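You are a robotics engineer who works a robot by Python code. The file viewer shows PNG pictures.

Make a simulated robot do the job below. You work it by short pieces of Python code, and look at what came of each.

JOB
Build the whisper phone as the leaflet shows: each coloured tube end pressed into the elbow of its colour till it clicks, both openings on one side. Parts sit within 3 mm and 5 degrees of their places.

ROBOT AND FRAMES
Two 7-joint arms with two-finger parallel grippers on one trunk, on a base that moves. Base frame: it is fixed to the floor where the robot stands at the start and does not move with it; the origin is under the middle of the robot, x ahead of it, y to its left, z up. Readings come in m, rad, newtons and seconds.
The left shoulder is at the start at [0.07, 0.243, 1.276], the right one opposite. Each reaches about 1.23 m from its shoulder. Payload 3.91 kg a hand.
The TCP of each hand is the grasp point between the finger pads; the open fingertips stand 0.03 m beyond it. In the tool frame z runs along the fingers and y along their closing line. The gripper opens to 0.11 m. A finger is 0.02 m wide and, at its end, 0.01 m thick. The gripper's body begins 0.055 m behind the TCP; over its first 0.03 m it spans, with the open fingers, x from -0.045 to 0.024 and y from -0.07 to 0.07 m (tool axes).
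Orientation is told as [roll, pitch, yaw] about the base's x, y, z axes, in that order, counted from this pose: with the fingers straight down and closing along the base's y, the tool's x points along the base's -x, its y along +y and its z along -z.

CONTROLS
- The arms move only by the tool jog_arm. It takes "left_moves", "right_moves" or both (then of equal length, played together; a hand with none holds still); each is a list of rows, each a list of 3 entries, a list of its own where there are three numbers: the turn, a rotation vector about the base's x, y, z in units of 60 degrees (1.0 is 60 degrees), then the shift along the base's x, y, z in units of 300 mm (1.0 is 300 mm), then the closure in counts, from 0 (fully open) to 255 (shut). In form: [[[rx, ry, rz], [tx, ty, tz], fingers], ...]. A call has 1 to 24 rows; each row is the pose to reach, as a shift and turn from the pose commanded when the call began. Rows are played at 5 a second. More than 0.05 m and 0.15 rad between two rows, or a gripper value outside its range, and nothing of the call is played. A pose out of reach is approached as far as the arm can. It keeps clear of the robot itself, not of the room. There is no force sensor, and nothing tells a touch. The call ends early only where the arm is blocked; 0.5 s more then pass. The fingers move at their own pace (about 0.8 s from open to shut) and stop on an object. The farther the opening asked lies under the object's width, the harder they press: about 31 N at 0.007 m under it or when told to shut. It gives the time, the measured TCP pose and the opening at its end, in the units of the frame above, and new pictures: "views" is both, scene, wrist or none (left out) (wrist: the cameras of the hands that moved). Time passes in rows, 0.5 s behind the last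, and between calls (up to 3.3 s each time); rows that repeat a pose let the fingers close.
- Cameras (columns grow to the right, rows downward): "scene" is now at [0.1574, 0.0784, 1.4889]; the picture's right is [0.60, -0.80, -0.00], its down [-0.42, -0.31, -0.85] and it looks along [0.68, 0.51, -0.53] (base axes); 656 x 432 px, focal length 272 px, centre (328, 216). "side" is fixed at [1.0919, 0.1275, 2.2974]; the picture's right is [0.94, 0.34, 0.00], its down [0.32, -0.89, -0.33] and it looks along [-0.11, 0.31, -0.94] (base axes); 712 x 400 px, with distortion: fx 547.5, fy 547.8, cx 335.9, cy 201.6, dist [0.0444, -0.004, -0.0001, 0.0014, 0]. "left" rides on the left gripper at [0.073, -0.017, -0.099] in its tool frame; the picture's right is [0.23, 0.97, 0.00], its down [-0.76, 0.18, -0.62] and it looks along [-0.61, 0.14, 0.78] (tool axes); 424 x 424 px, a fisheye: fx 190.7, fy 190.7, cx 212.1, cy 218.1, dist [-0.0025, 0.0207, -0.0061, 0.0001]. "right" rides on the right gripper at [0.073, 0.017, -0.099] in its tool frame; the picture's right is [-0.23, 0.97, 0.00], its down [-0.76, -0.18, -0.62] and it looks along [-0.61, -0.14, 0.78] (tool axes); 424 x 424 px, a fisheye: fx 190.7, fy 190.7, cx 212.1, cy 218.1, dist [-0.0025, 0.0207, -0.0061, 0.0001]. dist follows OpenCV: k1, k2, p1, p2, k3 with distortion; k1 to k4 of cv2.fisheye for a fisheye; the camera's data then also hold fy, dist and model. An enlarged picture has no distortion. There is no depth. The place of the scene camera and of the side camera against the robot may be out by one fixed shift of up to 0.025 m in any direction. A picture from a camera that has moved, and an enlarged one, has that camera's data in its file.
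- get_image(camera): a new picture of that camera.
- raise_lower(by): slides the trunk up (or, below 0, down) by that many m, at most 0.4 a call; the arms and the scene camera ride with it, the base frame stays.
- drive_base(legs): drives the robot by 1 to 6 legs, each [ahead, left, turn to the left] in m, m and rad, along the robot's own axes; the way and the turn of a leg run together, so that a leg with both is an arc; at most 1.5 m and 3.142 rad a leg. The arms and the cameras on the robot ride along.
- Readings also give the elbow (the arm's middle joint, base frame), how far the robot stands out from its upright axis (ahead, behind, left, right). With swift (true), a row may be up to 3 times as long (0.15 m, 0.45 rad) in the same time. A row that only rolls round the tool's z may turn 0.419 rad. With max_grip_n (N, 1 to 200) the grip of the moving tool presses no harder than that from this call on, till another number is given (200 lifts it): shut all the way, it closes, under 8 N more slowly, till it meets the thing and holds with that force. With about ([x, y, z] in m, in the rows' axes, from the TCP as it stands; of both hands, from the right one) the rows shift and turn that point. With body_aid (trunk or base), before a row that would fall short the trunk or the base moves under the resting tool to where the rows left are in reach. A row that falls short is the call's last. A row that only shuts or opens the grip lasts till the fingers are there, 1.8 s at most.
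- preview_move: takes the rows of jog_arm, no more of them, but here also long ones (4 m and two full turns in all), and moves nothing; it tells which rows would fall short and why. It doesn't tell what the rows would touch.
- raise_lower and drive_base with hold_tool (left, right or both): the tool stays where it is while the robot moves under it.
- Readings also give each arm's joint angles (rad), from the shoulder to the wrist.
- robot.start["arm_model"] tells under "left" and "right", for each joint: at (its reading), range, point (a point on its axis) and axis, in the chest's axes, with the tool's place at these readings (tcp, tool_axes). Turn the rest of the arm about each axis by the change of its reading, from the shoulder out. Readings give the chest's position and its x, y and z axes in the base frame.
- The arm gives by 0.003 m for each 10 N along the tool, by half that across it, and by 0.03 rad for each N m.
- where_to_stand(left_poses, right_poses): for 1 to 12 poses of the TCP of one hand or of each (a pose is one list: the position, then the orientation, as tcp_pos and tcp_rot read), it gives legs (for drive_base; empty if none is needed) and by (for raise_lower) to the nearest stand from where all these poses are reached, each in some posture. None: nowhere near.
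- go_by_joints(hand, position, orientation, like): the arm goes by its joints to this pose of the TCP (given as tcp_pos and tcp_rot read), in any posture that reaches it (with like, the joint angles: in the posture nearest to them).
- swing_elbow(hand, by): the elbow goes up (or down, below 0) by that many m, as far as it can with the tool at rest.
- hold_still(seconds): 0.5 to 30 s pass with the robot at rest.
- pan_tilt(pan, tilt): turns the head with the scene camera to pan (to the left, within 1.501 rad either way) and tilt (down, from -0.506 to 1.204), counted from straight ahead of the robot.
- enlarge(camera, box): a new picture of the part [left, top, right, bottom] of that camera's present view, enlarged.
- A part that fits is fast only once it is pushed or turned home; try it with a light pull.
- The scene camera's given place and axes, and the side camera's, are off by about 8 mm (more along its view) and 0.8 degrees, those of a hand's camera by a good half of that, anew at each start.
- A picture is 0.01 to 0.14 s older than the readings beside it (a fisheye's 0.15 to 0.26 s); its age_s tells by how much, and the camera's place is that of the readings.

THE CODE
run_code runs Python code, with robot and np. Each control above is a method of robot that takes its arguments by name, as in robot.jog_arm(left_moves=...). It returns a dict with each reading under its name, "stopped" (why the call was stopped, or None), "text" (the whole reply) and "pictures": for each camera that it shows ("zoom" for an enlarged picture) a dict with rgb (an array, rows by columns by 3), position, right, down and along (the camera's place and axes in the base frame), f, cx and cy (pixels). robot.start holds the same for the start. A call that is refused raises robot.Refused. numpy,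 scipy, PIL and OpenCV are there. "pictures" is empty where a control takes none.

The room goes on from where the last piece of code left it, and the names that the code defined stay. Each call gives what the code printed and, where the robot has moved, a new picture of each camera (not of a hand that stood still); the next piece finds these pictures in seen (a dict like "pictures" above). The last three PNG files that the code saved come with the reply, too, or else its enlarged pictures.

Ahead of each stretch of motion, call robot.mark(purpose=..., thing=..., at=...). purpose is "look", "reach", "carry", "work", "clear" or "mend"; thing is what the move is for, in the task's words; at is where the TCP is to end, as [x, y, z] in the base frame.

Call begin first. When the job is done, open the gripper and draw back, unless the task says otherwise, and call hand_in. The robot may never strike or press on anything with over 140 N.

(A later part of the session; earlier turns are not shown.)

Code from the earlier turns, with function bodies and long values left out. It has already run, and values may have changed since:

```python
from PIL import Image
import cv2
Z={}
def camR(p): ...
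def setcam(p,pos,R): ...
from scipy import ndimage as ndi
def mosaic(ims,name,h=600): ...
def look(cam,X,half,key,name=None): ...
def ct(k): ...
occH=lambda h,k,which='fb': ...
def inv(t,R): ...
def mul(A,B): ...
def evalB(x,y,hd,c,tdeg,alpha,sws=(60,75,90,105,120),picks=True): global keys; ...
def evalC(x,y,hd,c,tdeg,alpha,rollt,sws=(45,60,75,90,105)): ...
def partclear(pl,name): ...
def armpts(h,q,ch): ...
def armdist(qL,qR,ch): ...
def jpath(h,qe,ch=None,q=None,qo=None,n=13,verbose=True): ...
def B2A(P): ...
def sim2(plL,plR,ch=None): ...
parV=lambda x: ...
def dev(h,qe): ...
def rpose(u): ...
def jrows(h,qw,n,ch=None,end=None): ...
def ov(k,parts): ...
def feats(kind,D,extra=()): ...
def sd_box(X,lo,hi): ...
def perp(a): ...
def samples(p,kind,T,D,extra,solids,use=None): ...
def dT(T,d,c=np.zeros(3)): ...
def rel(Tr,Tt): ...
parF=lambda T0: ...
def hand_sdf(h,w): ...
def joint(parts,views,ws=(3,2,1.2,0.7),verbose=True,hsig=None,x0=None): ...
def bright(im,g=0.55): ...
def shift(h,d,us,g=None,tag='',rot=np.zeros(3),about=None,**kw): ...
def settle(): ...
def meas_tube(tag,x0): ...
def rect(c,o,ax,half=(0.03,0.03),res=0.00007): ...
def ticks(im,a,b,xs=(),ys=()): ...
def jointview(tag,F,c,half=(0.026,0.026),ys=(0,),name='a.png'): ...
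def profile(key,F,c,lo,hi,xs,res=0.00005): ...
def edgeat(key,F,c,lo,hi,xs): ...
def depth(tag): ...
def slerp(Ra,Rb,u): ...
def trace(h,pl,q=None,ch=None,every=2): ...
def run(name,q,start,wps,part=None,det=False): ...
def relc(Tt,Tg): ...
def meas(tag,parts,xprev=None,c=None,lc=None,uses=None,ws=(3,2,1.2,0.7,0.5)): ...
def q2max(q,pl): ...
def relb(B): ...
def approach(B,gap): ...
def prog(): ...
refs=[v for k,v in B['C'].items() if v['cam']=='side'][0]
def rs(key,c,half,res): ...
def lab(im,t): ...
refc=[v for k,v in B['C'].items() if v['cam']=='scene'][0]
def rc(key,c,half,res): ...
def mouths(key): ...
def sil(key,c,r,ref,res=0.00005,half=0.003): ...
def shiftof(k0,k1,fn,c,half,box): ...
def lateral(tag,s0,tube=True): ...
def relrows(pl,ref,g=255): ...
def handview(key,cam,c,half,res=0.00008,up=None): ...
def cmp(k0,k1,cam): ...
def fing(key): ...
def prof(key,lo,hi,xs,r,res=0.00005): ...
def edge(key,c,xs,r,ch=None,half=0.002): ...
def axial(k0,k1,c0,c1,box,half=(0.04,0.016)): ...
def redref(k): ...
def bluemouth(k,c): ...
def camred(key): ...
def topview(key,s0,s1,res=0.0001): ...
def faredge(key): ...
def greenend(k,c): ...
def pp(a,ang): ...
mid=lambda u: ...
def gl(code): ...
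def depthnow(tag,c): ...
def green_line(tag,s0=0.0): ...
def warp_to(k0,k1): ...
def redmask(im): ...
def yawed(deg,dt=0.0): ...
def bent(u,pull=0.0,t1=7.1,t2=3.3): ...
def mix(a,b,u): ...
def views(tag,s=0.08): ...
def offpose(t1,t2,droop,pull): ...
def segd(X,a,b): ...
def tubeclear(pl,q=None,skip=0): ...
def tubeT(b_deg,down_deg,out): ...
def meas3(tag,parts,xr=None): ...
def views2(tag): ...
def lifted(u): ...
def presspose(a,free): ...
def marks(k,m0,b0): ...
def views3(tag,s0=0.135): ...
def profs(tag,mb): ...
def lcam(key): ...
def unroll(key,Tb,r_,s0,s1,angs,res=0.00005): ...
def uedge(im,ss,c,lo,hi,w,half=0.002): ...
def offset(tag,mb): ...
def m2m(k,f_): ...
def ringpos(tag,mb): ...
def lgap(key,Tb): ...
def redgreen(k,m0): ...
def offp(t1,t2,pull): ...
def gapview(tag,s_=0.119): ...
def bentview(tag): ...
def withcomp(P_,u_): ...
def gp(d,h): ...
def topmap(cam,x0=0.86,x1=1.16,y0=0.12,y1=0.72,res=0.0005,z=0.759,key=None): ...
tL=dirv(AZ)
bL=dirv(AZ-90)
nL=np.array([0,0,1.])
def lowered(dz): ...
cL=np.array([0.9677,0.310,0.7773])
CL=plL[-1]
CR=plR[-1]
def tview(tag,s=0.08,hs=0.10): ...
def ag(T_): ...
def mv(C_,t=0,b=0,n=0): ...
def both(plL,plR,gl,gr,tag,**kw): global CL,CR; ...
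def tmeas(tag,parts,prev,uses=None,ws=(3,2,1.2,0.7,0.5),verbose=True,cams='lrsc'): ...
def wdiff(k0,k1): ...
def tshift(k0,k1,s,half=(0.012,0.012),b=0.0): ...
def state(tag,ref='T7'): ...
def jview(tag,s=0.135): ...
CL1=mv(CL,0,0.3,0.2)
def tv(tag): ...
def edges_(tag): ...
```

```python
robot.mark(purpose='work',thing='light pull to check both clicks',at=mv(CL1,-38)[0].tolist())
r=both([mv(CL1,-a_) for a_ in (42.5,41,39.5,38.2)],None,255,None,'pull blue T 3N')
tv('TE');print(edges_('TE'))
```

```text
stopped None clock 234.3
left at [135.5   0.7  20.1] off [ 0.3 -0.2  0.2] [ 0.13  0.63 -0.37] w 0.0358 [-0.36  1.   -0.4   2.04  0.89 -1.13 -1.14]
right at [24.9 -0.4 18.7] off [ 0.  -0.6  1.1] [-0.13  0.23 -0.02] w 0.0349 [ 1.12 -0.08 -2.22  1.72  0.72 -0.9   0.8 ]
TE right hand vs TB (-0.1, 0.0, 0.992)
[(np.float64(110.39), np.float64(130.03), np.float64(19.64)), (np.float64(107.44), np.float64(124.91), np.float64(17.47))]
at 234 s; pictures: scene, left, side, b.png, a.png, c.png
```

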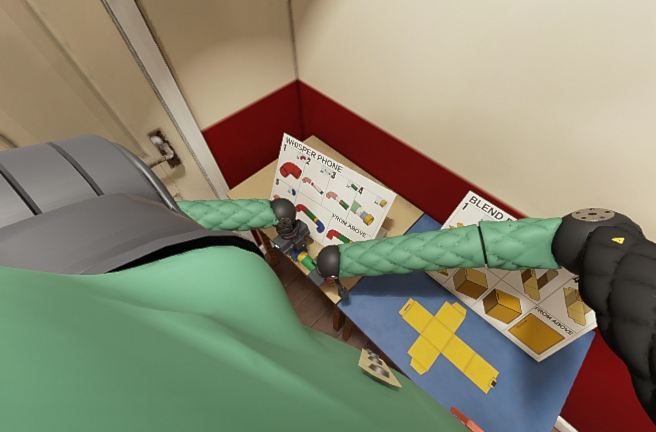

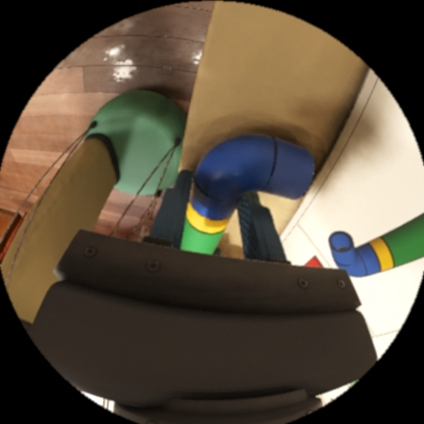

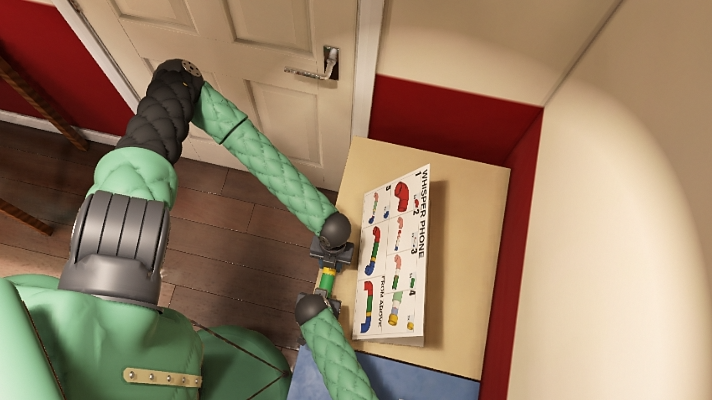

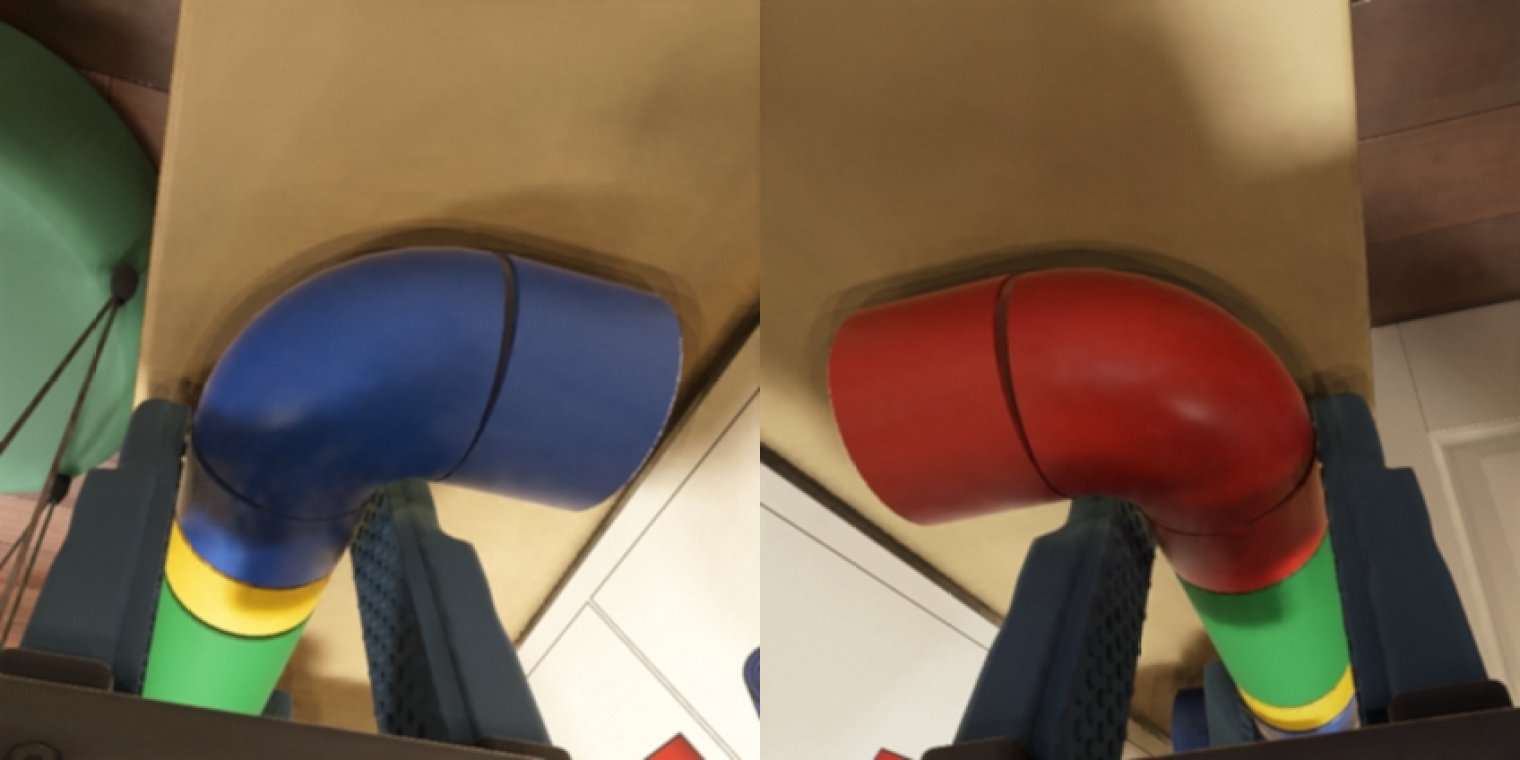

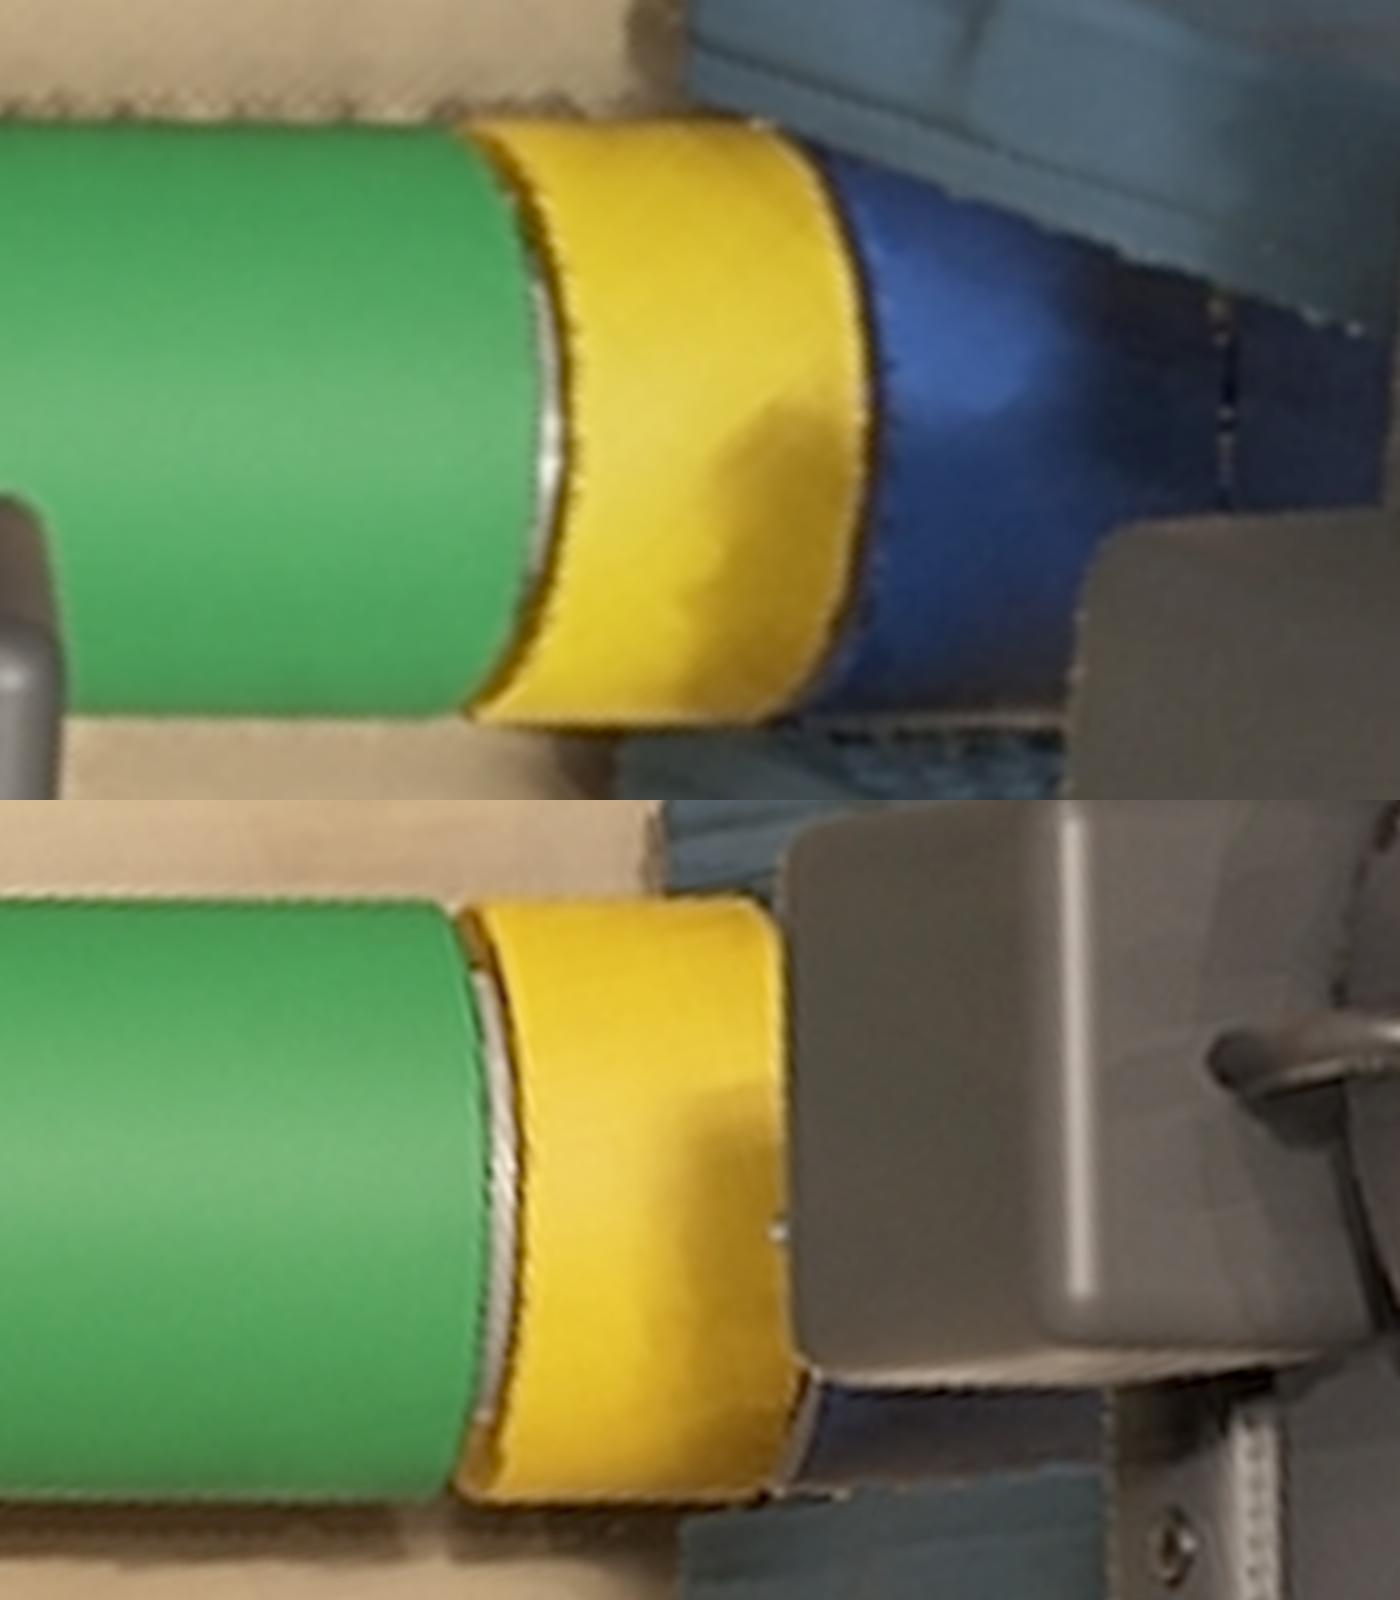

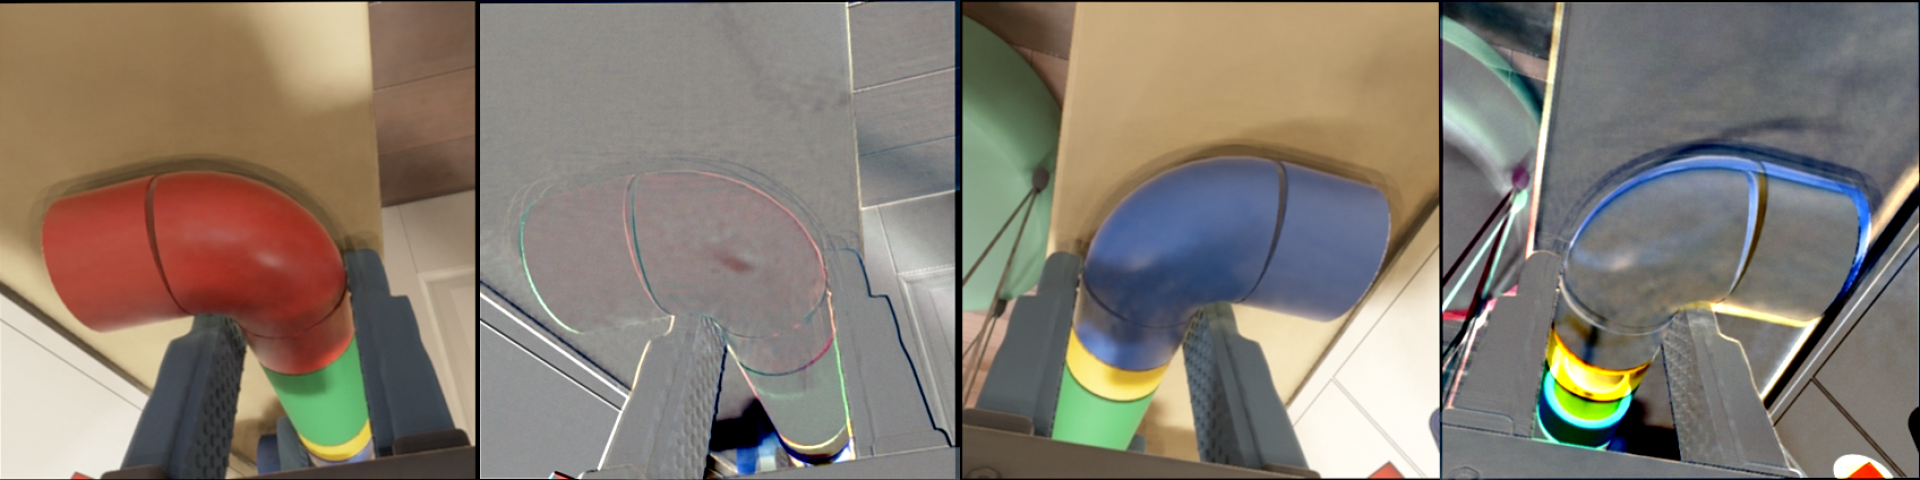

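```python
def span(tag,ref='TD'):
    """scene camera: shift (mm along the line) of the red bend, the green end, the ring end and the blue groove against ref"""
    def R_(k,s,half): return rect(setcam(Z[k],refc['position'],camR(refc)),cL+tL*s,tL,half,res=0.00005)[0].astype(np.float32)
    def sh(A_,B_,x0,x1,m=160):
        tpl=A_[m:-m,x0:x1];c=cv2.matchTemplate(B_[:,max(0,x0-30):x1+30],tpl,cv2.TM_CCOEFF_NORMED);_,v,_,(x,y)=cv2.minMaxLoc(c);return round(-(y-m)*0.05,2),round((x-30)*0.05,2),round(v,3)
    f=lambda im:np.clip((im[...,0]-1.6*im[...,1])/(im.sum(2)+30),-0.05,0.15)
    A_,B_=f(R_('c'+ref,-0.004,(0.03,0.022))),f(R_('c'+tag,-0.004,(0.03,0.022)))
    return A_,B_,sh
robot.mark(purpose='work',thing='red tube end into the red elbow, till it clicks',at=mv(CL1,-45)[0].tolist())
plL=[mv(CL1,-a_) for a_ in (39.5,41.2,42.6,43.8,45,45.8,45.8)]
r=both(plL,[CR]*len(plL),255,255,'press both light',max_grip_n=5)
tv('TF');print(edges_('TF'))
o=[bright(np.rot90(rect(setcam(Z['c'+k],refc['position'],camR(refc)),cL+tL*0.065,tL,(0.021,0.085),res=0.0001)[0],-1).copy(),0.8) for k in ('TC','TD','TF')]
Image.fromarray(np.vstack(o)).save('b.png')
```

```text
stopped None clock 235.8
left at [129.3   1.   20.1] off [1.6 0.1 0.2] [ 0.18  0.69 -0.38] w 0.0359 [-0.35  0.99 -0.4   2.05  0.87 -1.14 -1.13]
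right at [23.  -0.2 17.5] off [-1.9 -0.5 -0.1] [ 0.03 -0.11  0.03] w 0.0355 [ 1.12 -0.08 -2.22  1.73  0.73 -0.9   0.8 ]
TF right hand vs TB (-0.6, 0.0, 0.977)
[(np.float64(107.12), np.float64(126.2), np.float64(19.08)), (np.float64(104.55), np.float64(119.19), np.float64(14.64))]
at 236 s; pictures: scene, left, side, a.png, c.png, b.png
```

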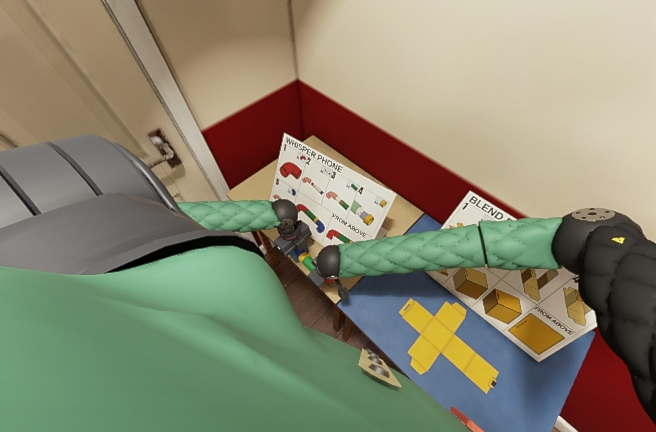

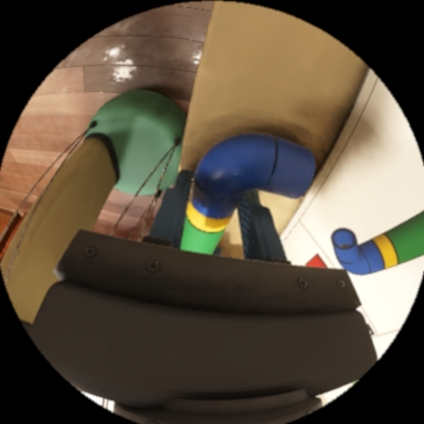

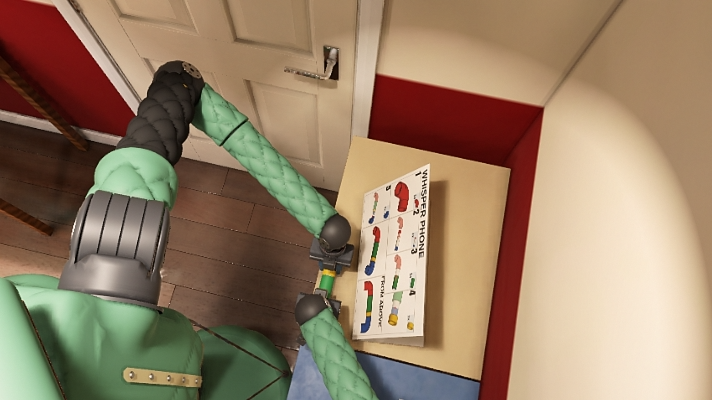

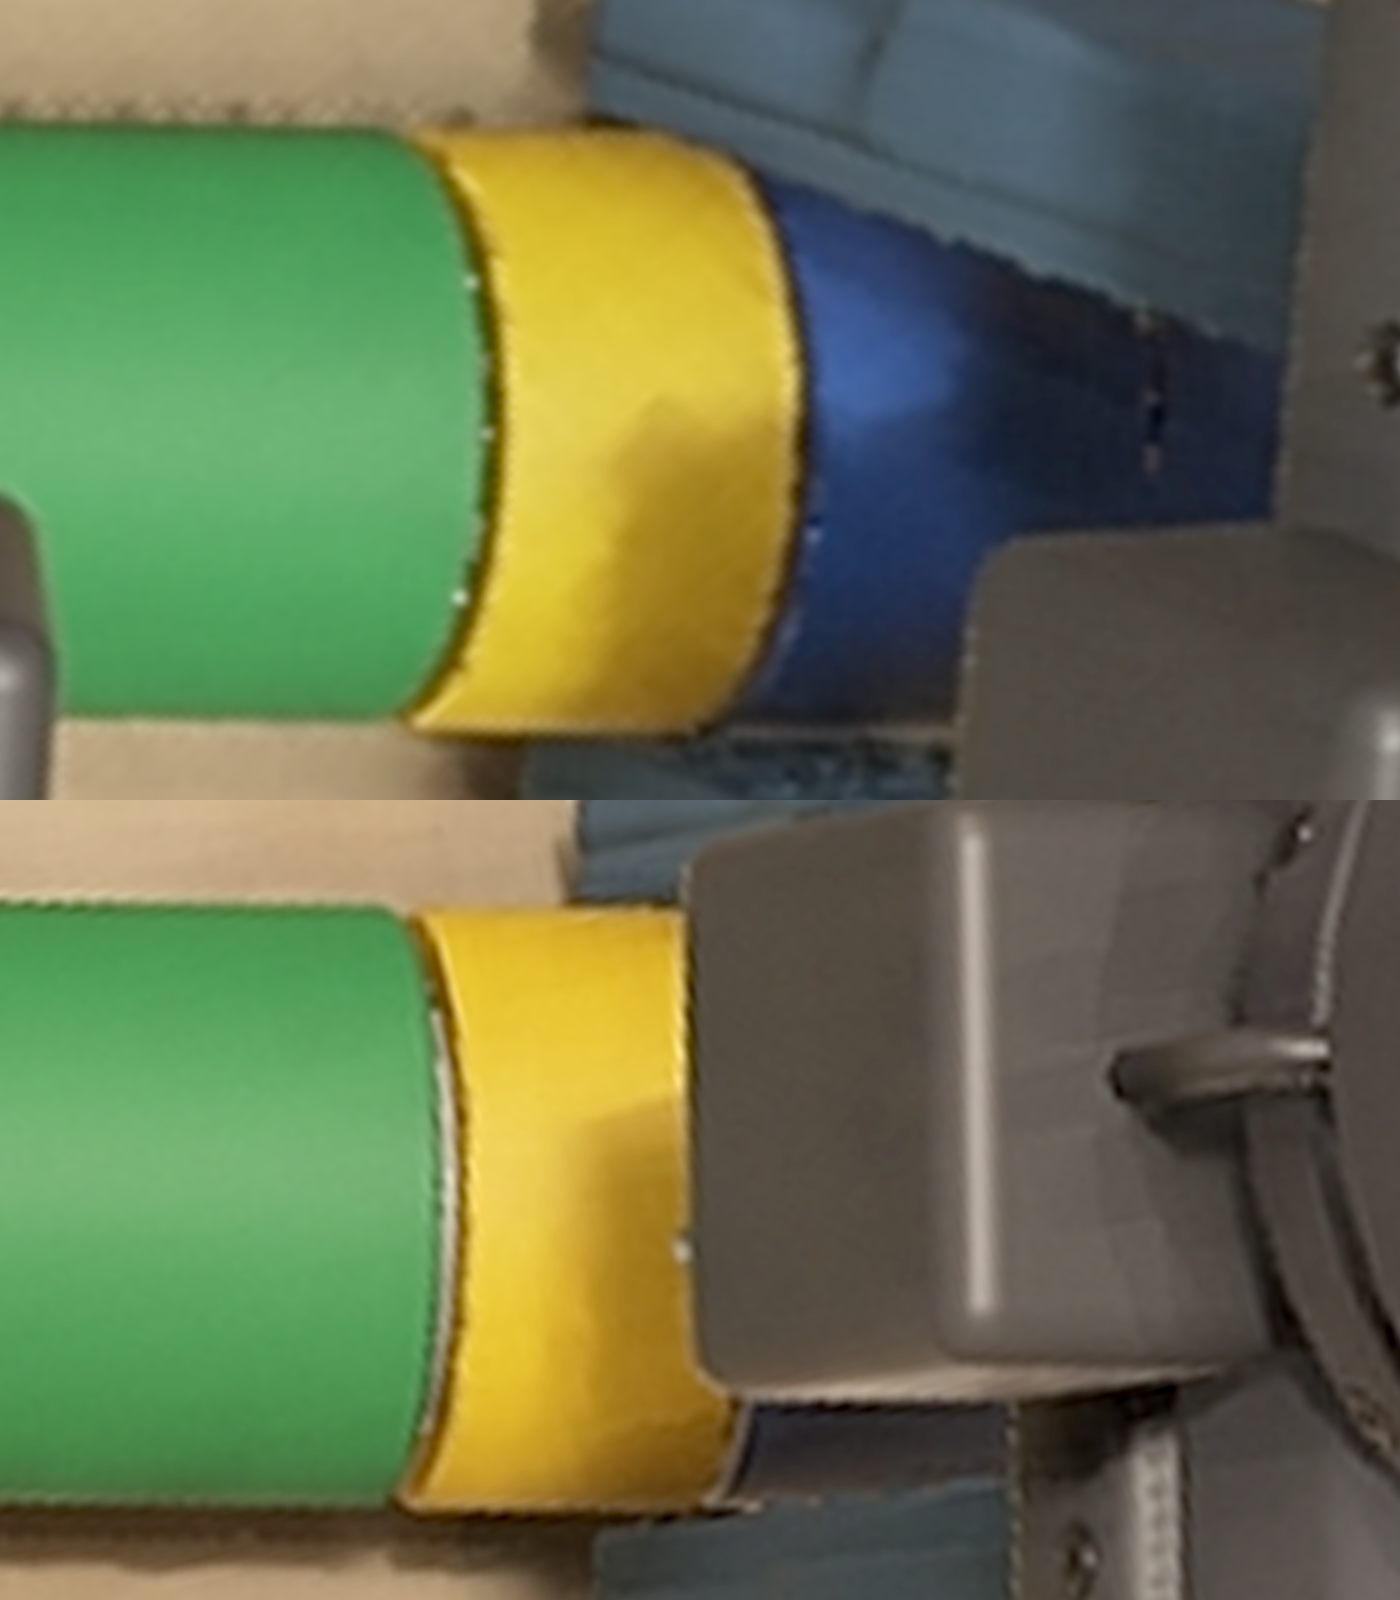

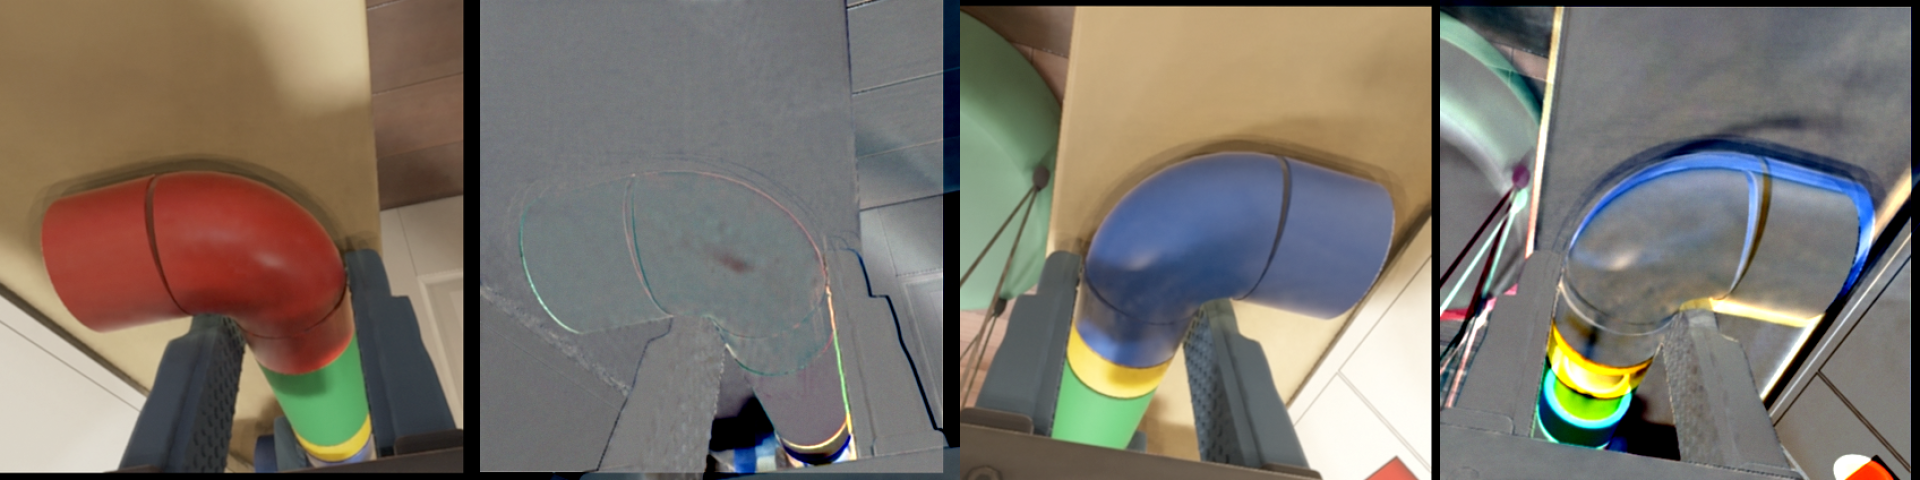

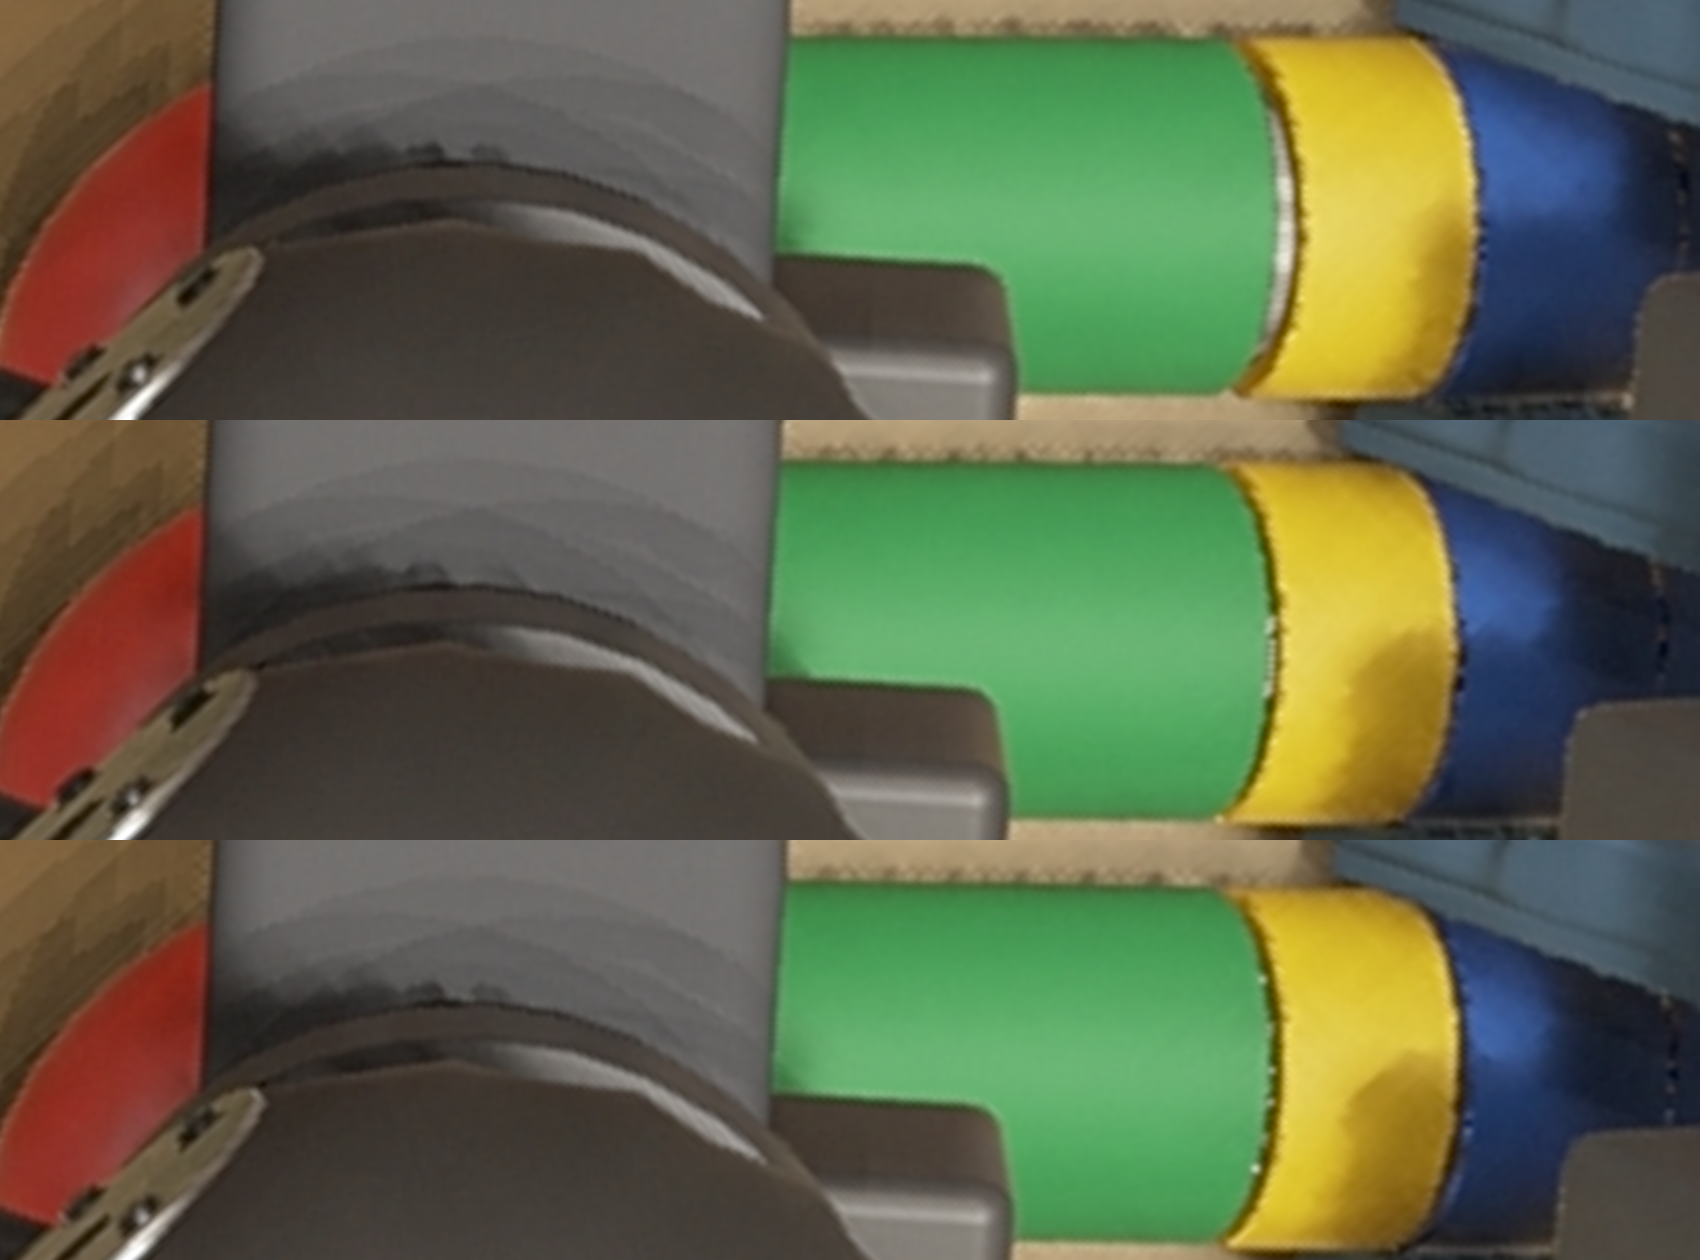

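```python
robot.mark(purpose='work',thing='light pull to check both clicks',at=mv(CL1,-41.5)[0].tolist())
r=both([mv(CL1,-a_) for a_ in (44.4,43,41.6)],None,255,None,'pull both light')
tv('TG');print(edges_('TG'))
o=[bright(np.rot90(rect(setcam(Z['c'+k],refc['position'],camR(refc)),cL+tL*0.065,tL,(0.021,0.085),res=0.0001)[0],-1).copy(),0.8) for k in ('TD','TF','TG')]
Image.fromarray(np.vstack(o)).save('b.png')
```

```text
stopped None clock 236.6
left at [133.6   1.   20.2] off [1.7 0.1 0.3] [ 0.13  0.63 -0.37] w 0.0359 [-0.36  1.   -0.4   2.05  0.88 -1.13 -1.14]
right at [24.9  0.  18.1] off [-0.  -0.2  0.5] [-0.02  0.17 -0.05] w 0.0355 [ 1.12 -0.08 -2.22  1.72  0.72 -0.9   0.8 ]
TG right hand vs TB (0.3, -0.3, 0.981)
[(np.float64(109.57), np.float64(128.76), np.float64(19.19)), (np.float64(106.8), np.float64(122.04), np.float64(15.24))]
at 237 s; pictures: scene, side, a.png, c.png, b.png
```

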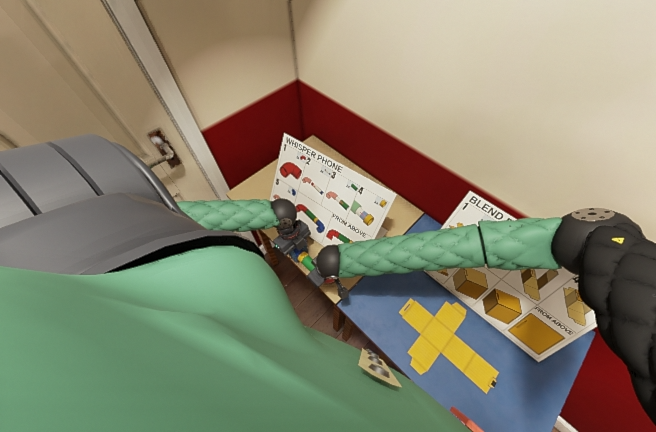

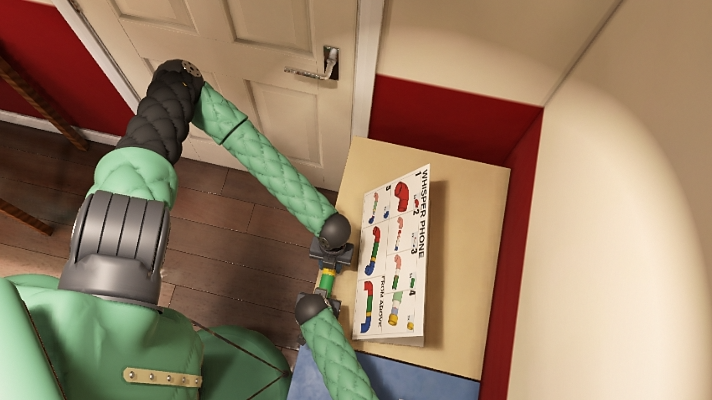

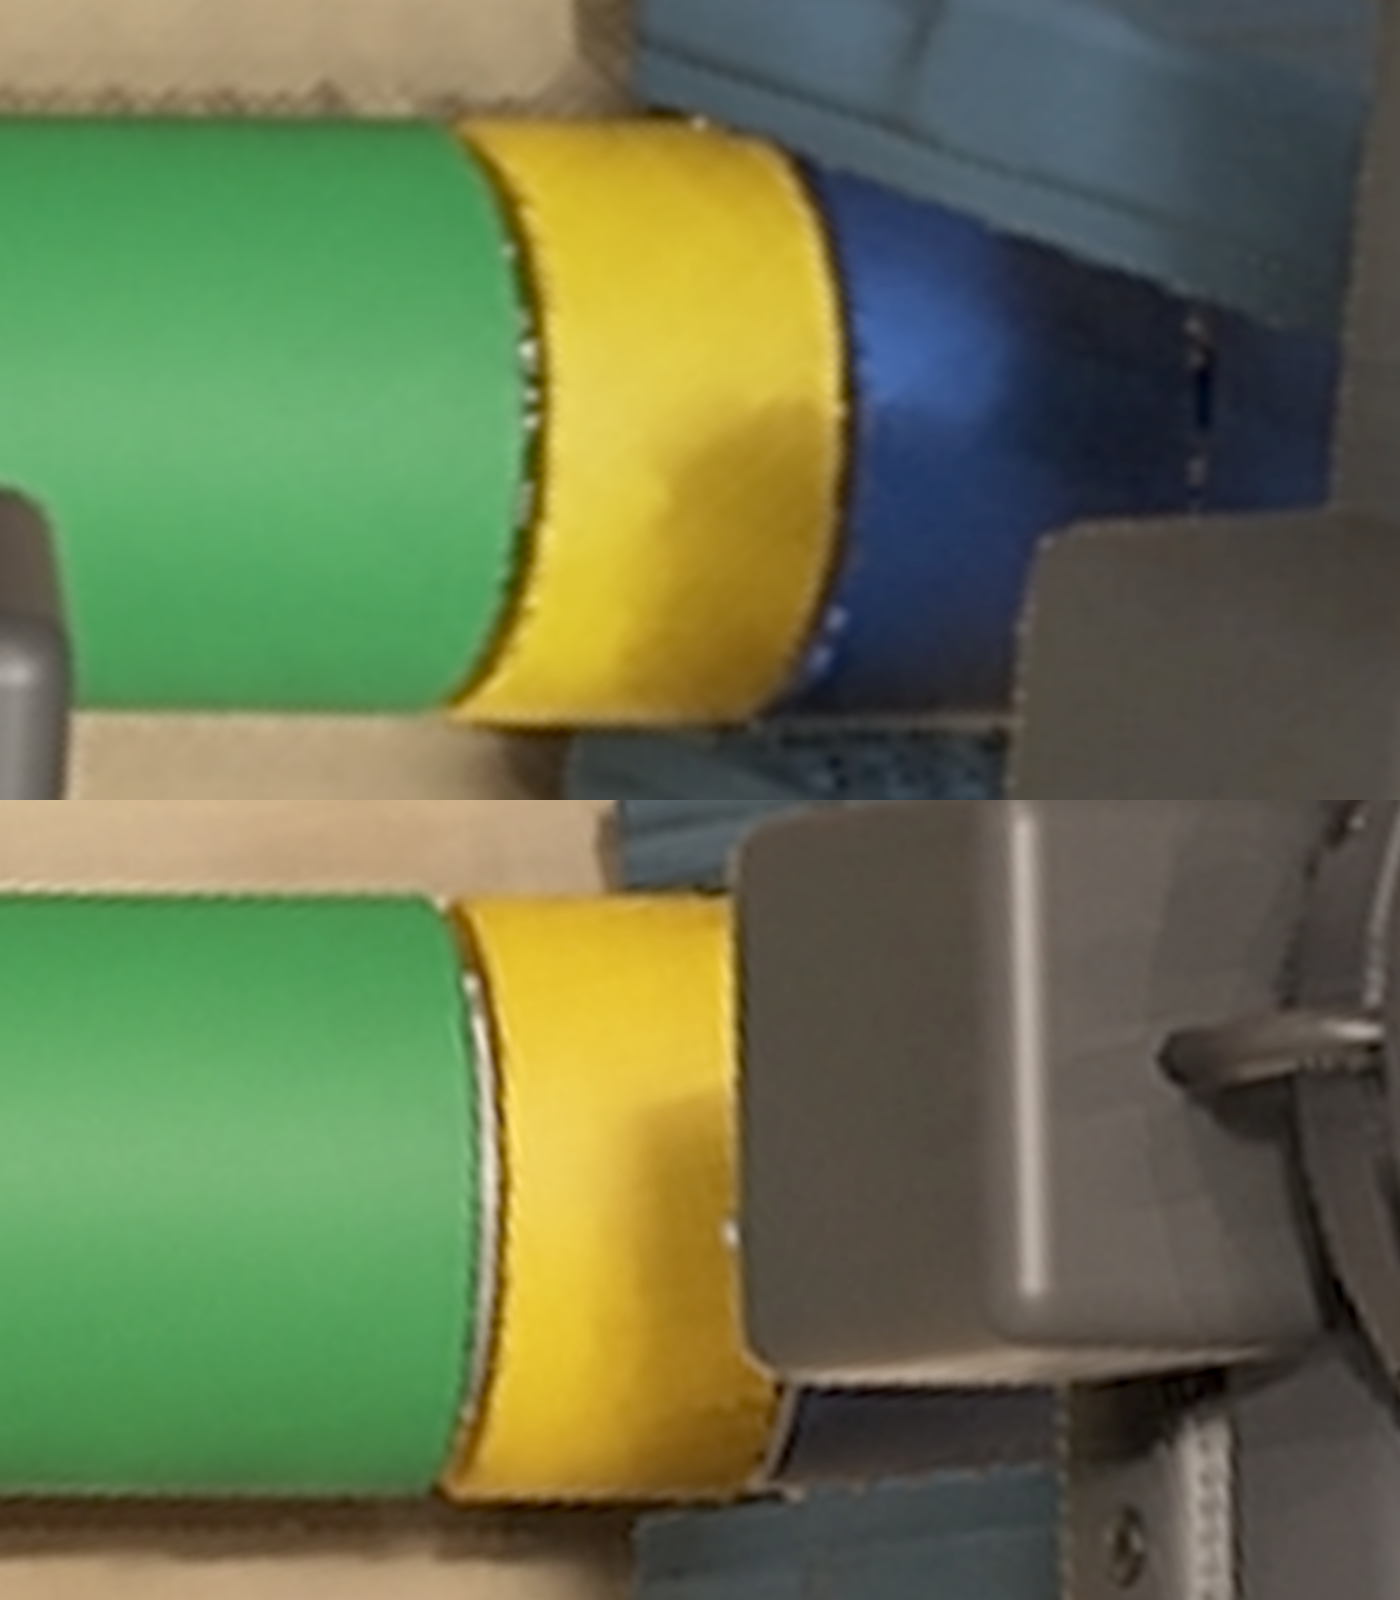

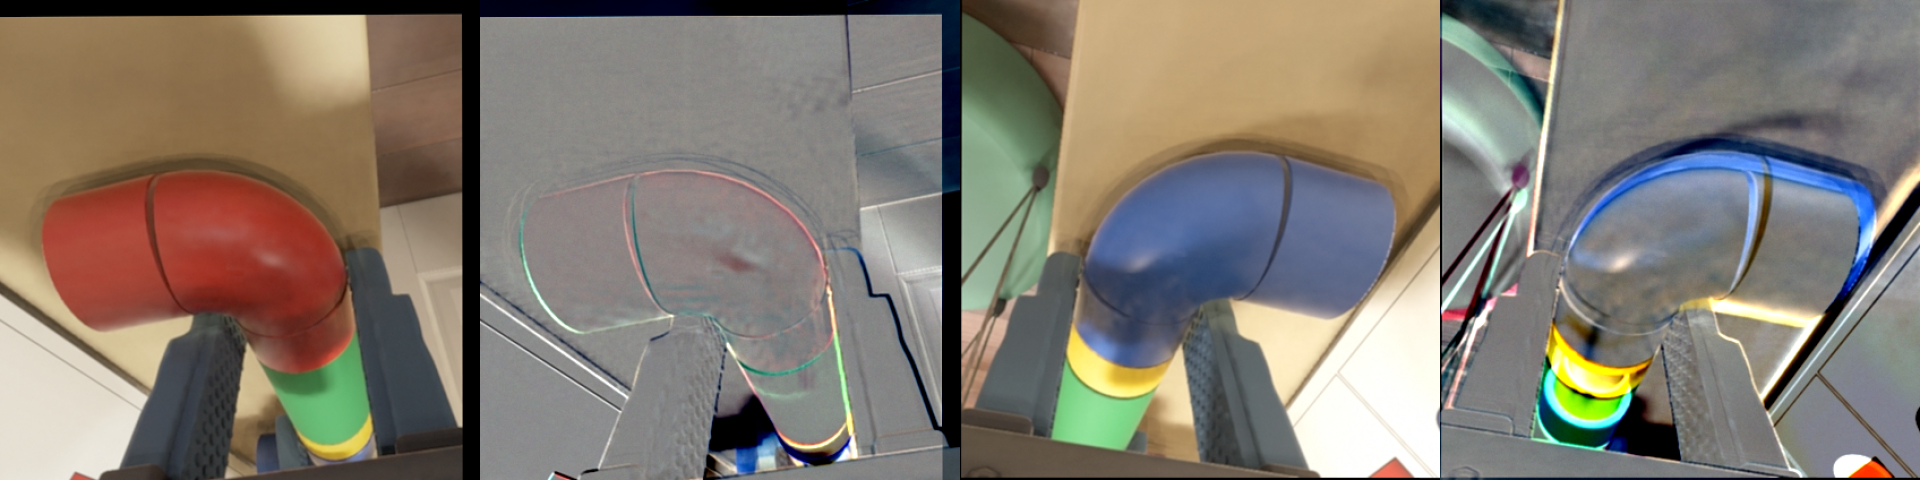

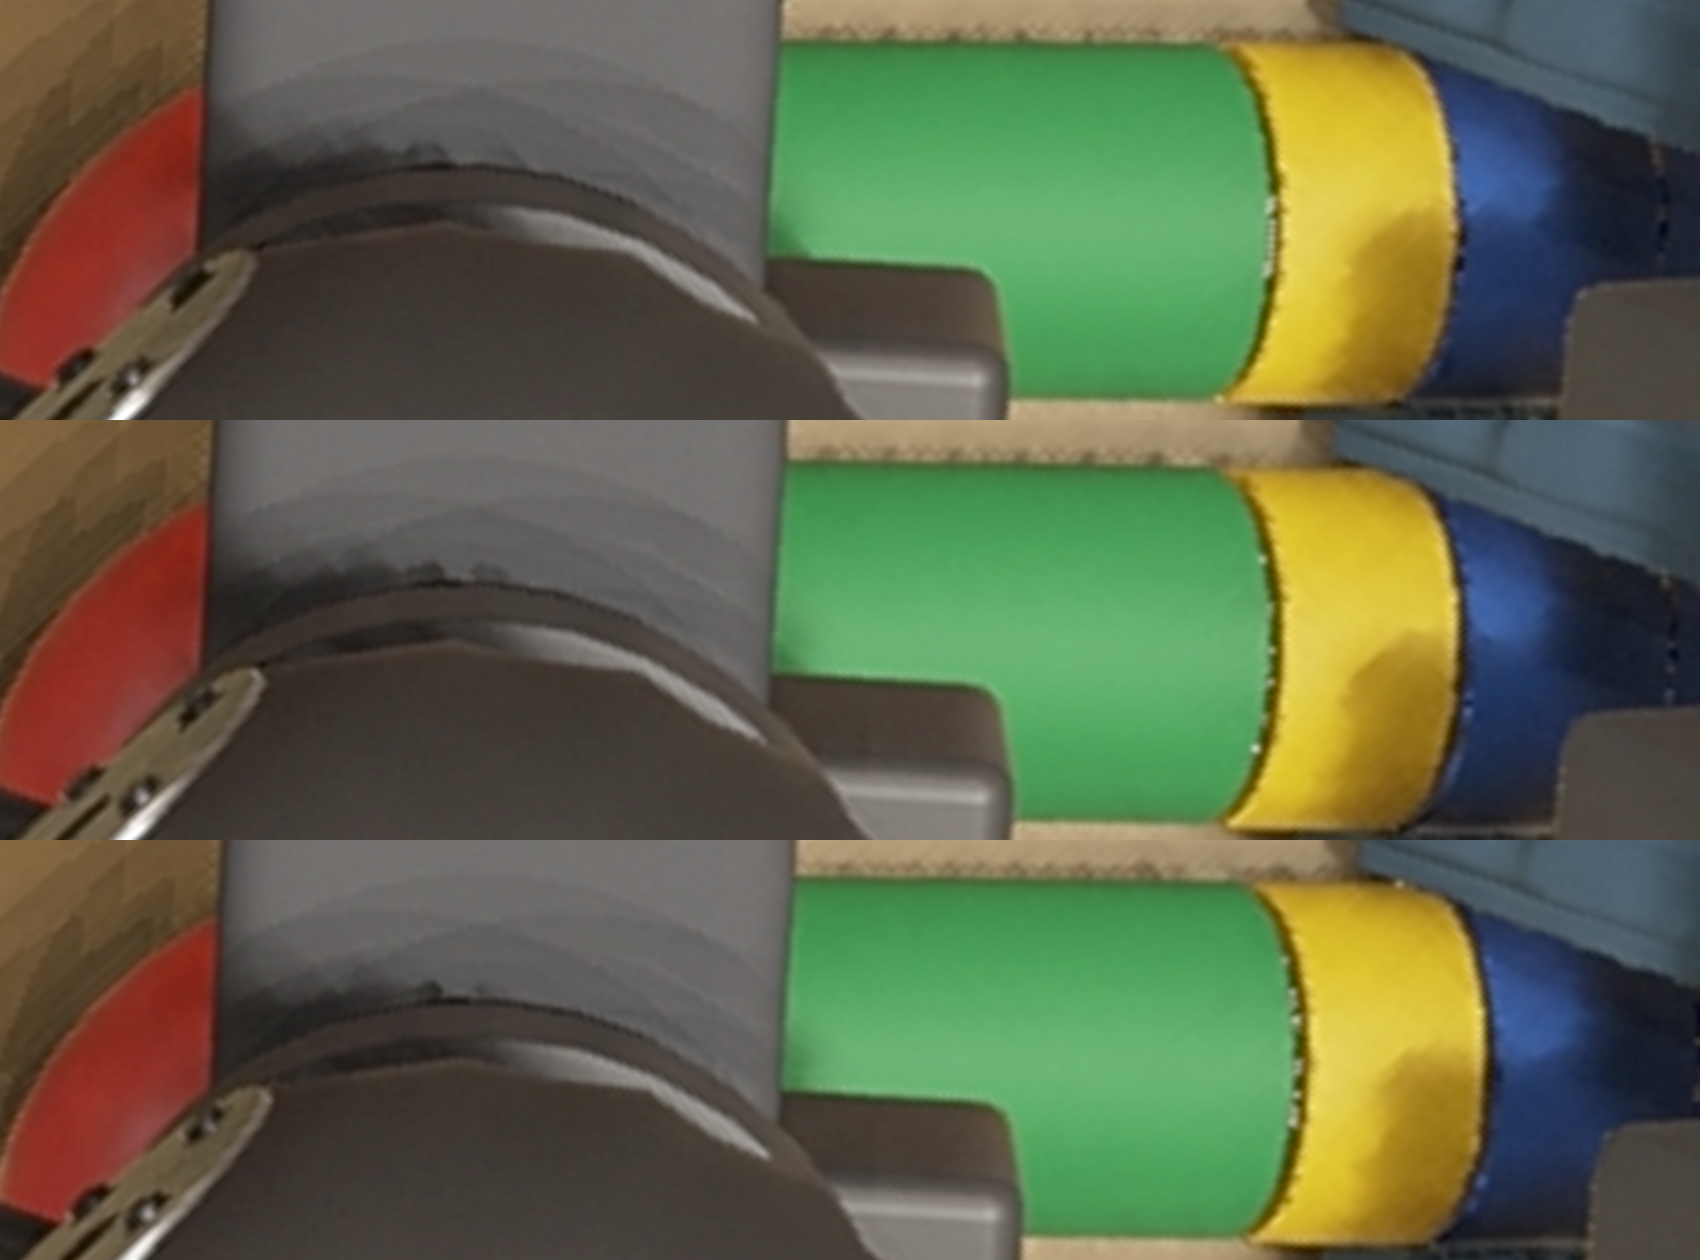

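```python
robot.mark(purpose='work',thing='red tube end into the red elbow, till it clicks',at=mv(CL1,-46)[0].tolist())
plL=[mv(CL1,-a_) for a_ in (42.8,44,45.2,46.2,47,47)]
r=both(plL,[CR]*len(plL),255,255,'press 9N grips',max_grip_n=9)
tv('TH');print(edges_('TH'))
def span(tag):
    """scene camera: places along the line of the red bend's outline, green end, ring end, blue groove"""
    k='c'+tag;im=np.rot90(rect(setcam(Z[k],refc['position'],camR(refc)),cL+tL*0.065,tL,(0.021,0.095),res=0.00005)[0],-1).astype(float);s=-30+np.arange(im.shape[1])*0.05
    v=(im[...,0]-im[...,1])/(im.sum(2)+20);e=[]
    for y in range(330,680,10):
        p=ndi.gaussian_filter1d(v[y-4:y+4].mean(0),3);m=(s>-24)&(s<0);g=np.gradient(p)*m;i=g.argmax();w=np.maximum(g-0.5*g[i],0)*(np.abs(s-s[i])<0.8);e.append((s*w).sum()/w.sum())
    gcol=np.where(np.abs(s-95)<5)[0];q=(im[:,gcol,1]-im[:,gcol,0]).mean(1);yy=np.where(q>0.5*np.median(q[300:500]))[0];bc=(yy[0]+yy[-1])/2*0.05-21
    im2=np.rot90(rect(setcam(Z['cj'+tag],refc['position'],camR(refc)),cL+tL*0.12,tL,(0.024,0.042),res=0.00004)[0],-1).astype(float);s2=78+np.arange(im2.shape[1])*0.04
    p=ndi.gaussian_filter1d(im2[520:680,:,2].mean(0),5);hp=ndi.gaussian_filter1d(p,30)-p;hp[(s2<143)|(s2>155)]=0;i=hp.argmax();w=np.maximum(hp-0.4*hp[i],0)*(np.abs(s2-s2[i])<0.8);gv=(s2*w).sum()/w.sum()
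    ge,re,_=edges_(tag)[0];rb=np.mean(e[len(e)//2:])
    print(tag,'red bend %.2f (%.2f) green end %.2f ring end %.2f groove %.2f | from the red: green %.2f ring %.2f groove %.2f | b %.2f'%(rb,np.mean(e[:len(e)//2]),ge,re,gv,ge-rb,re-rb,gv-rb,bc))
for k in ('TC','TD','TE','TF','TG','TH'): span(k)
```

```text
stopped None clock 237.9
left at [128.4  -0.4  20.5] off [ 2.  -1.3  0.6] [ 0.18  0.63 -0.38] w 0.0353 [-0.35  0.99 -0.4   2.05  0.87 -1.14 -1.13]
right at [22.7 -0.2 19.3] off [-2.2 -0.4  1.7] [0.03 0.17 0.03] w 0.0355 [ 1.12 -0.08 -2.22  1.73  0.73 -0.9   0.8 ]
TH right hand vs TB (-0.6, 0.0, 0.985)
[(np.float64(107.62), np.float64(125.38), np.float64(17.76)), (np.float64(105.35), np.float64(117.8), np.float64(12.46))]
TC red bend -18.44 (-13.21) green end 107.64 ring end 127.79 groove 148.77 | from the red: green 126.08 ring 146.23 groove 167.21 | b 0.62
TD red bend -18.92 (-14.24) green end 107.07 ring end 125.66 groove 146.48 | from the red: green 125.99 ring 144.58 groove 165.40 | b 1.15
TE red bend -17.91 (-13.07) green end 110.39 ring end 130.03 groove 152.04 | from the red: green 128.30 ring 147.94 groove 169.95 | b 1.25
TF red bend -19.06 (-14.46) green end 107.12 ring end 126.20 groove 147.57 | from the red: green 126.18 ring 145.26 groove 166.63 | b 1.45
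TG red bend -17.99 (-13.02) green end 109.57 ring end 128.76 groove 150.32 | from the red: green 127.56 ring 146.75 groove 168.31 | b 0.95
TH red bend -19.18 (-14.67) green end 107.62 ring end 125.38 groove 153.01 | from the red: green 126.80 ring 144.56 groove 172.20 | b 0.88
at 238 s; pictures: scene, left, side, b.png, a.png, c.png
```

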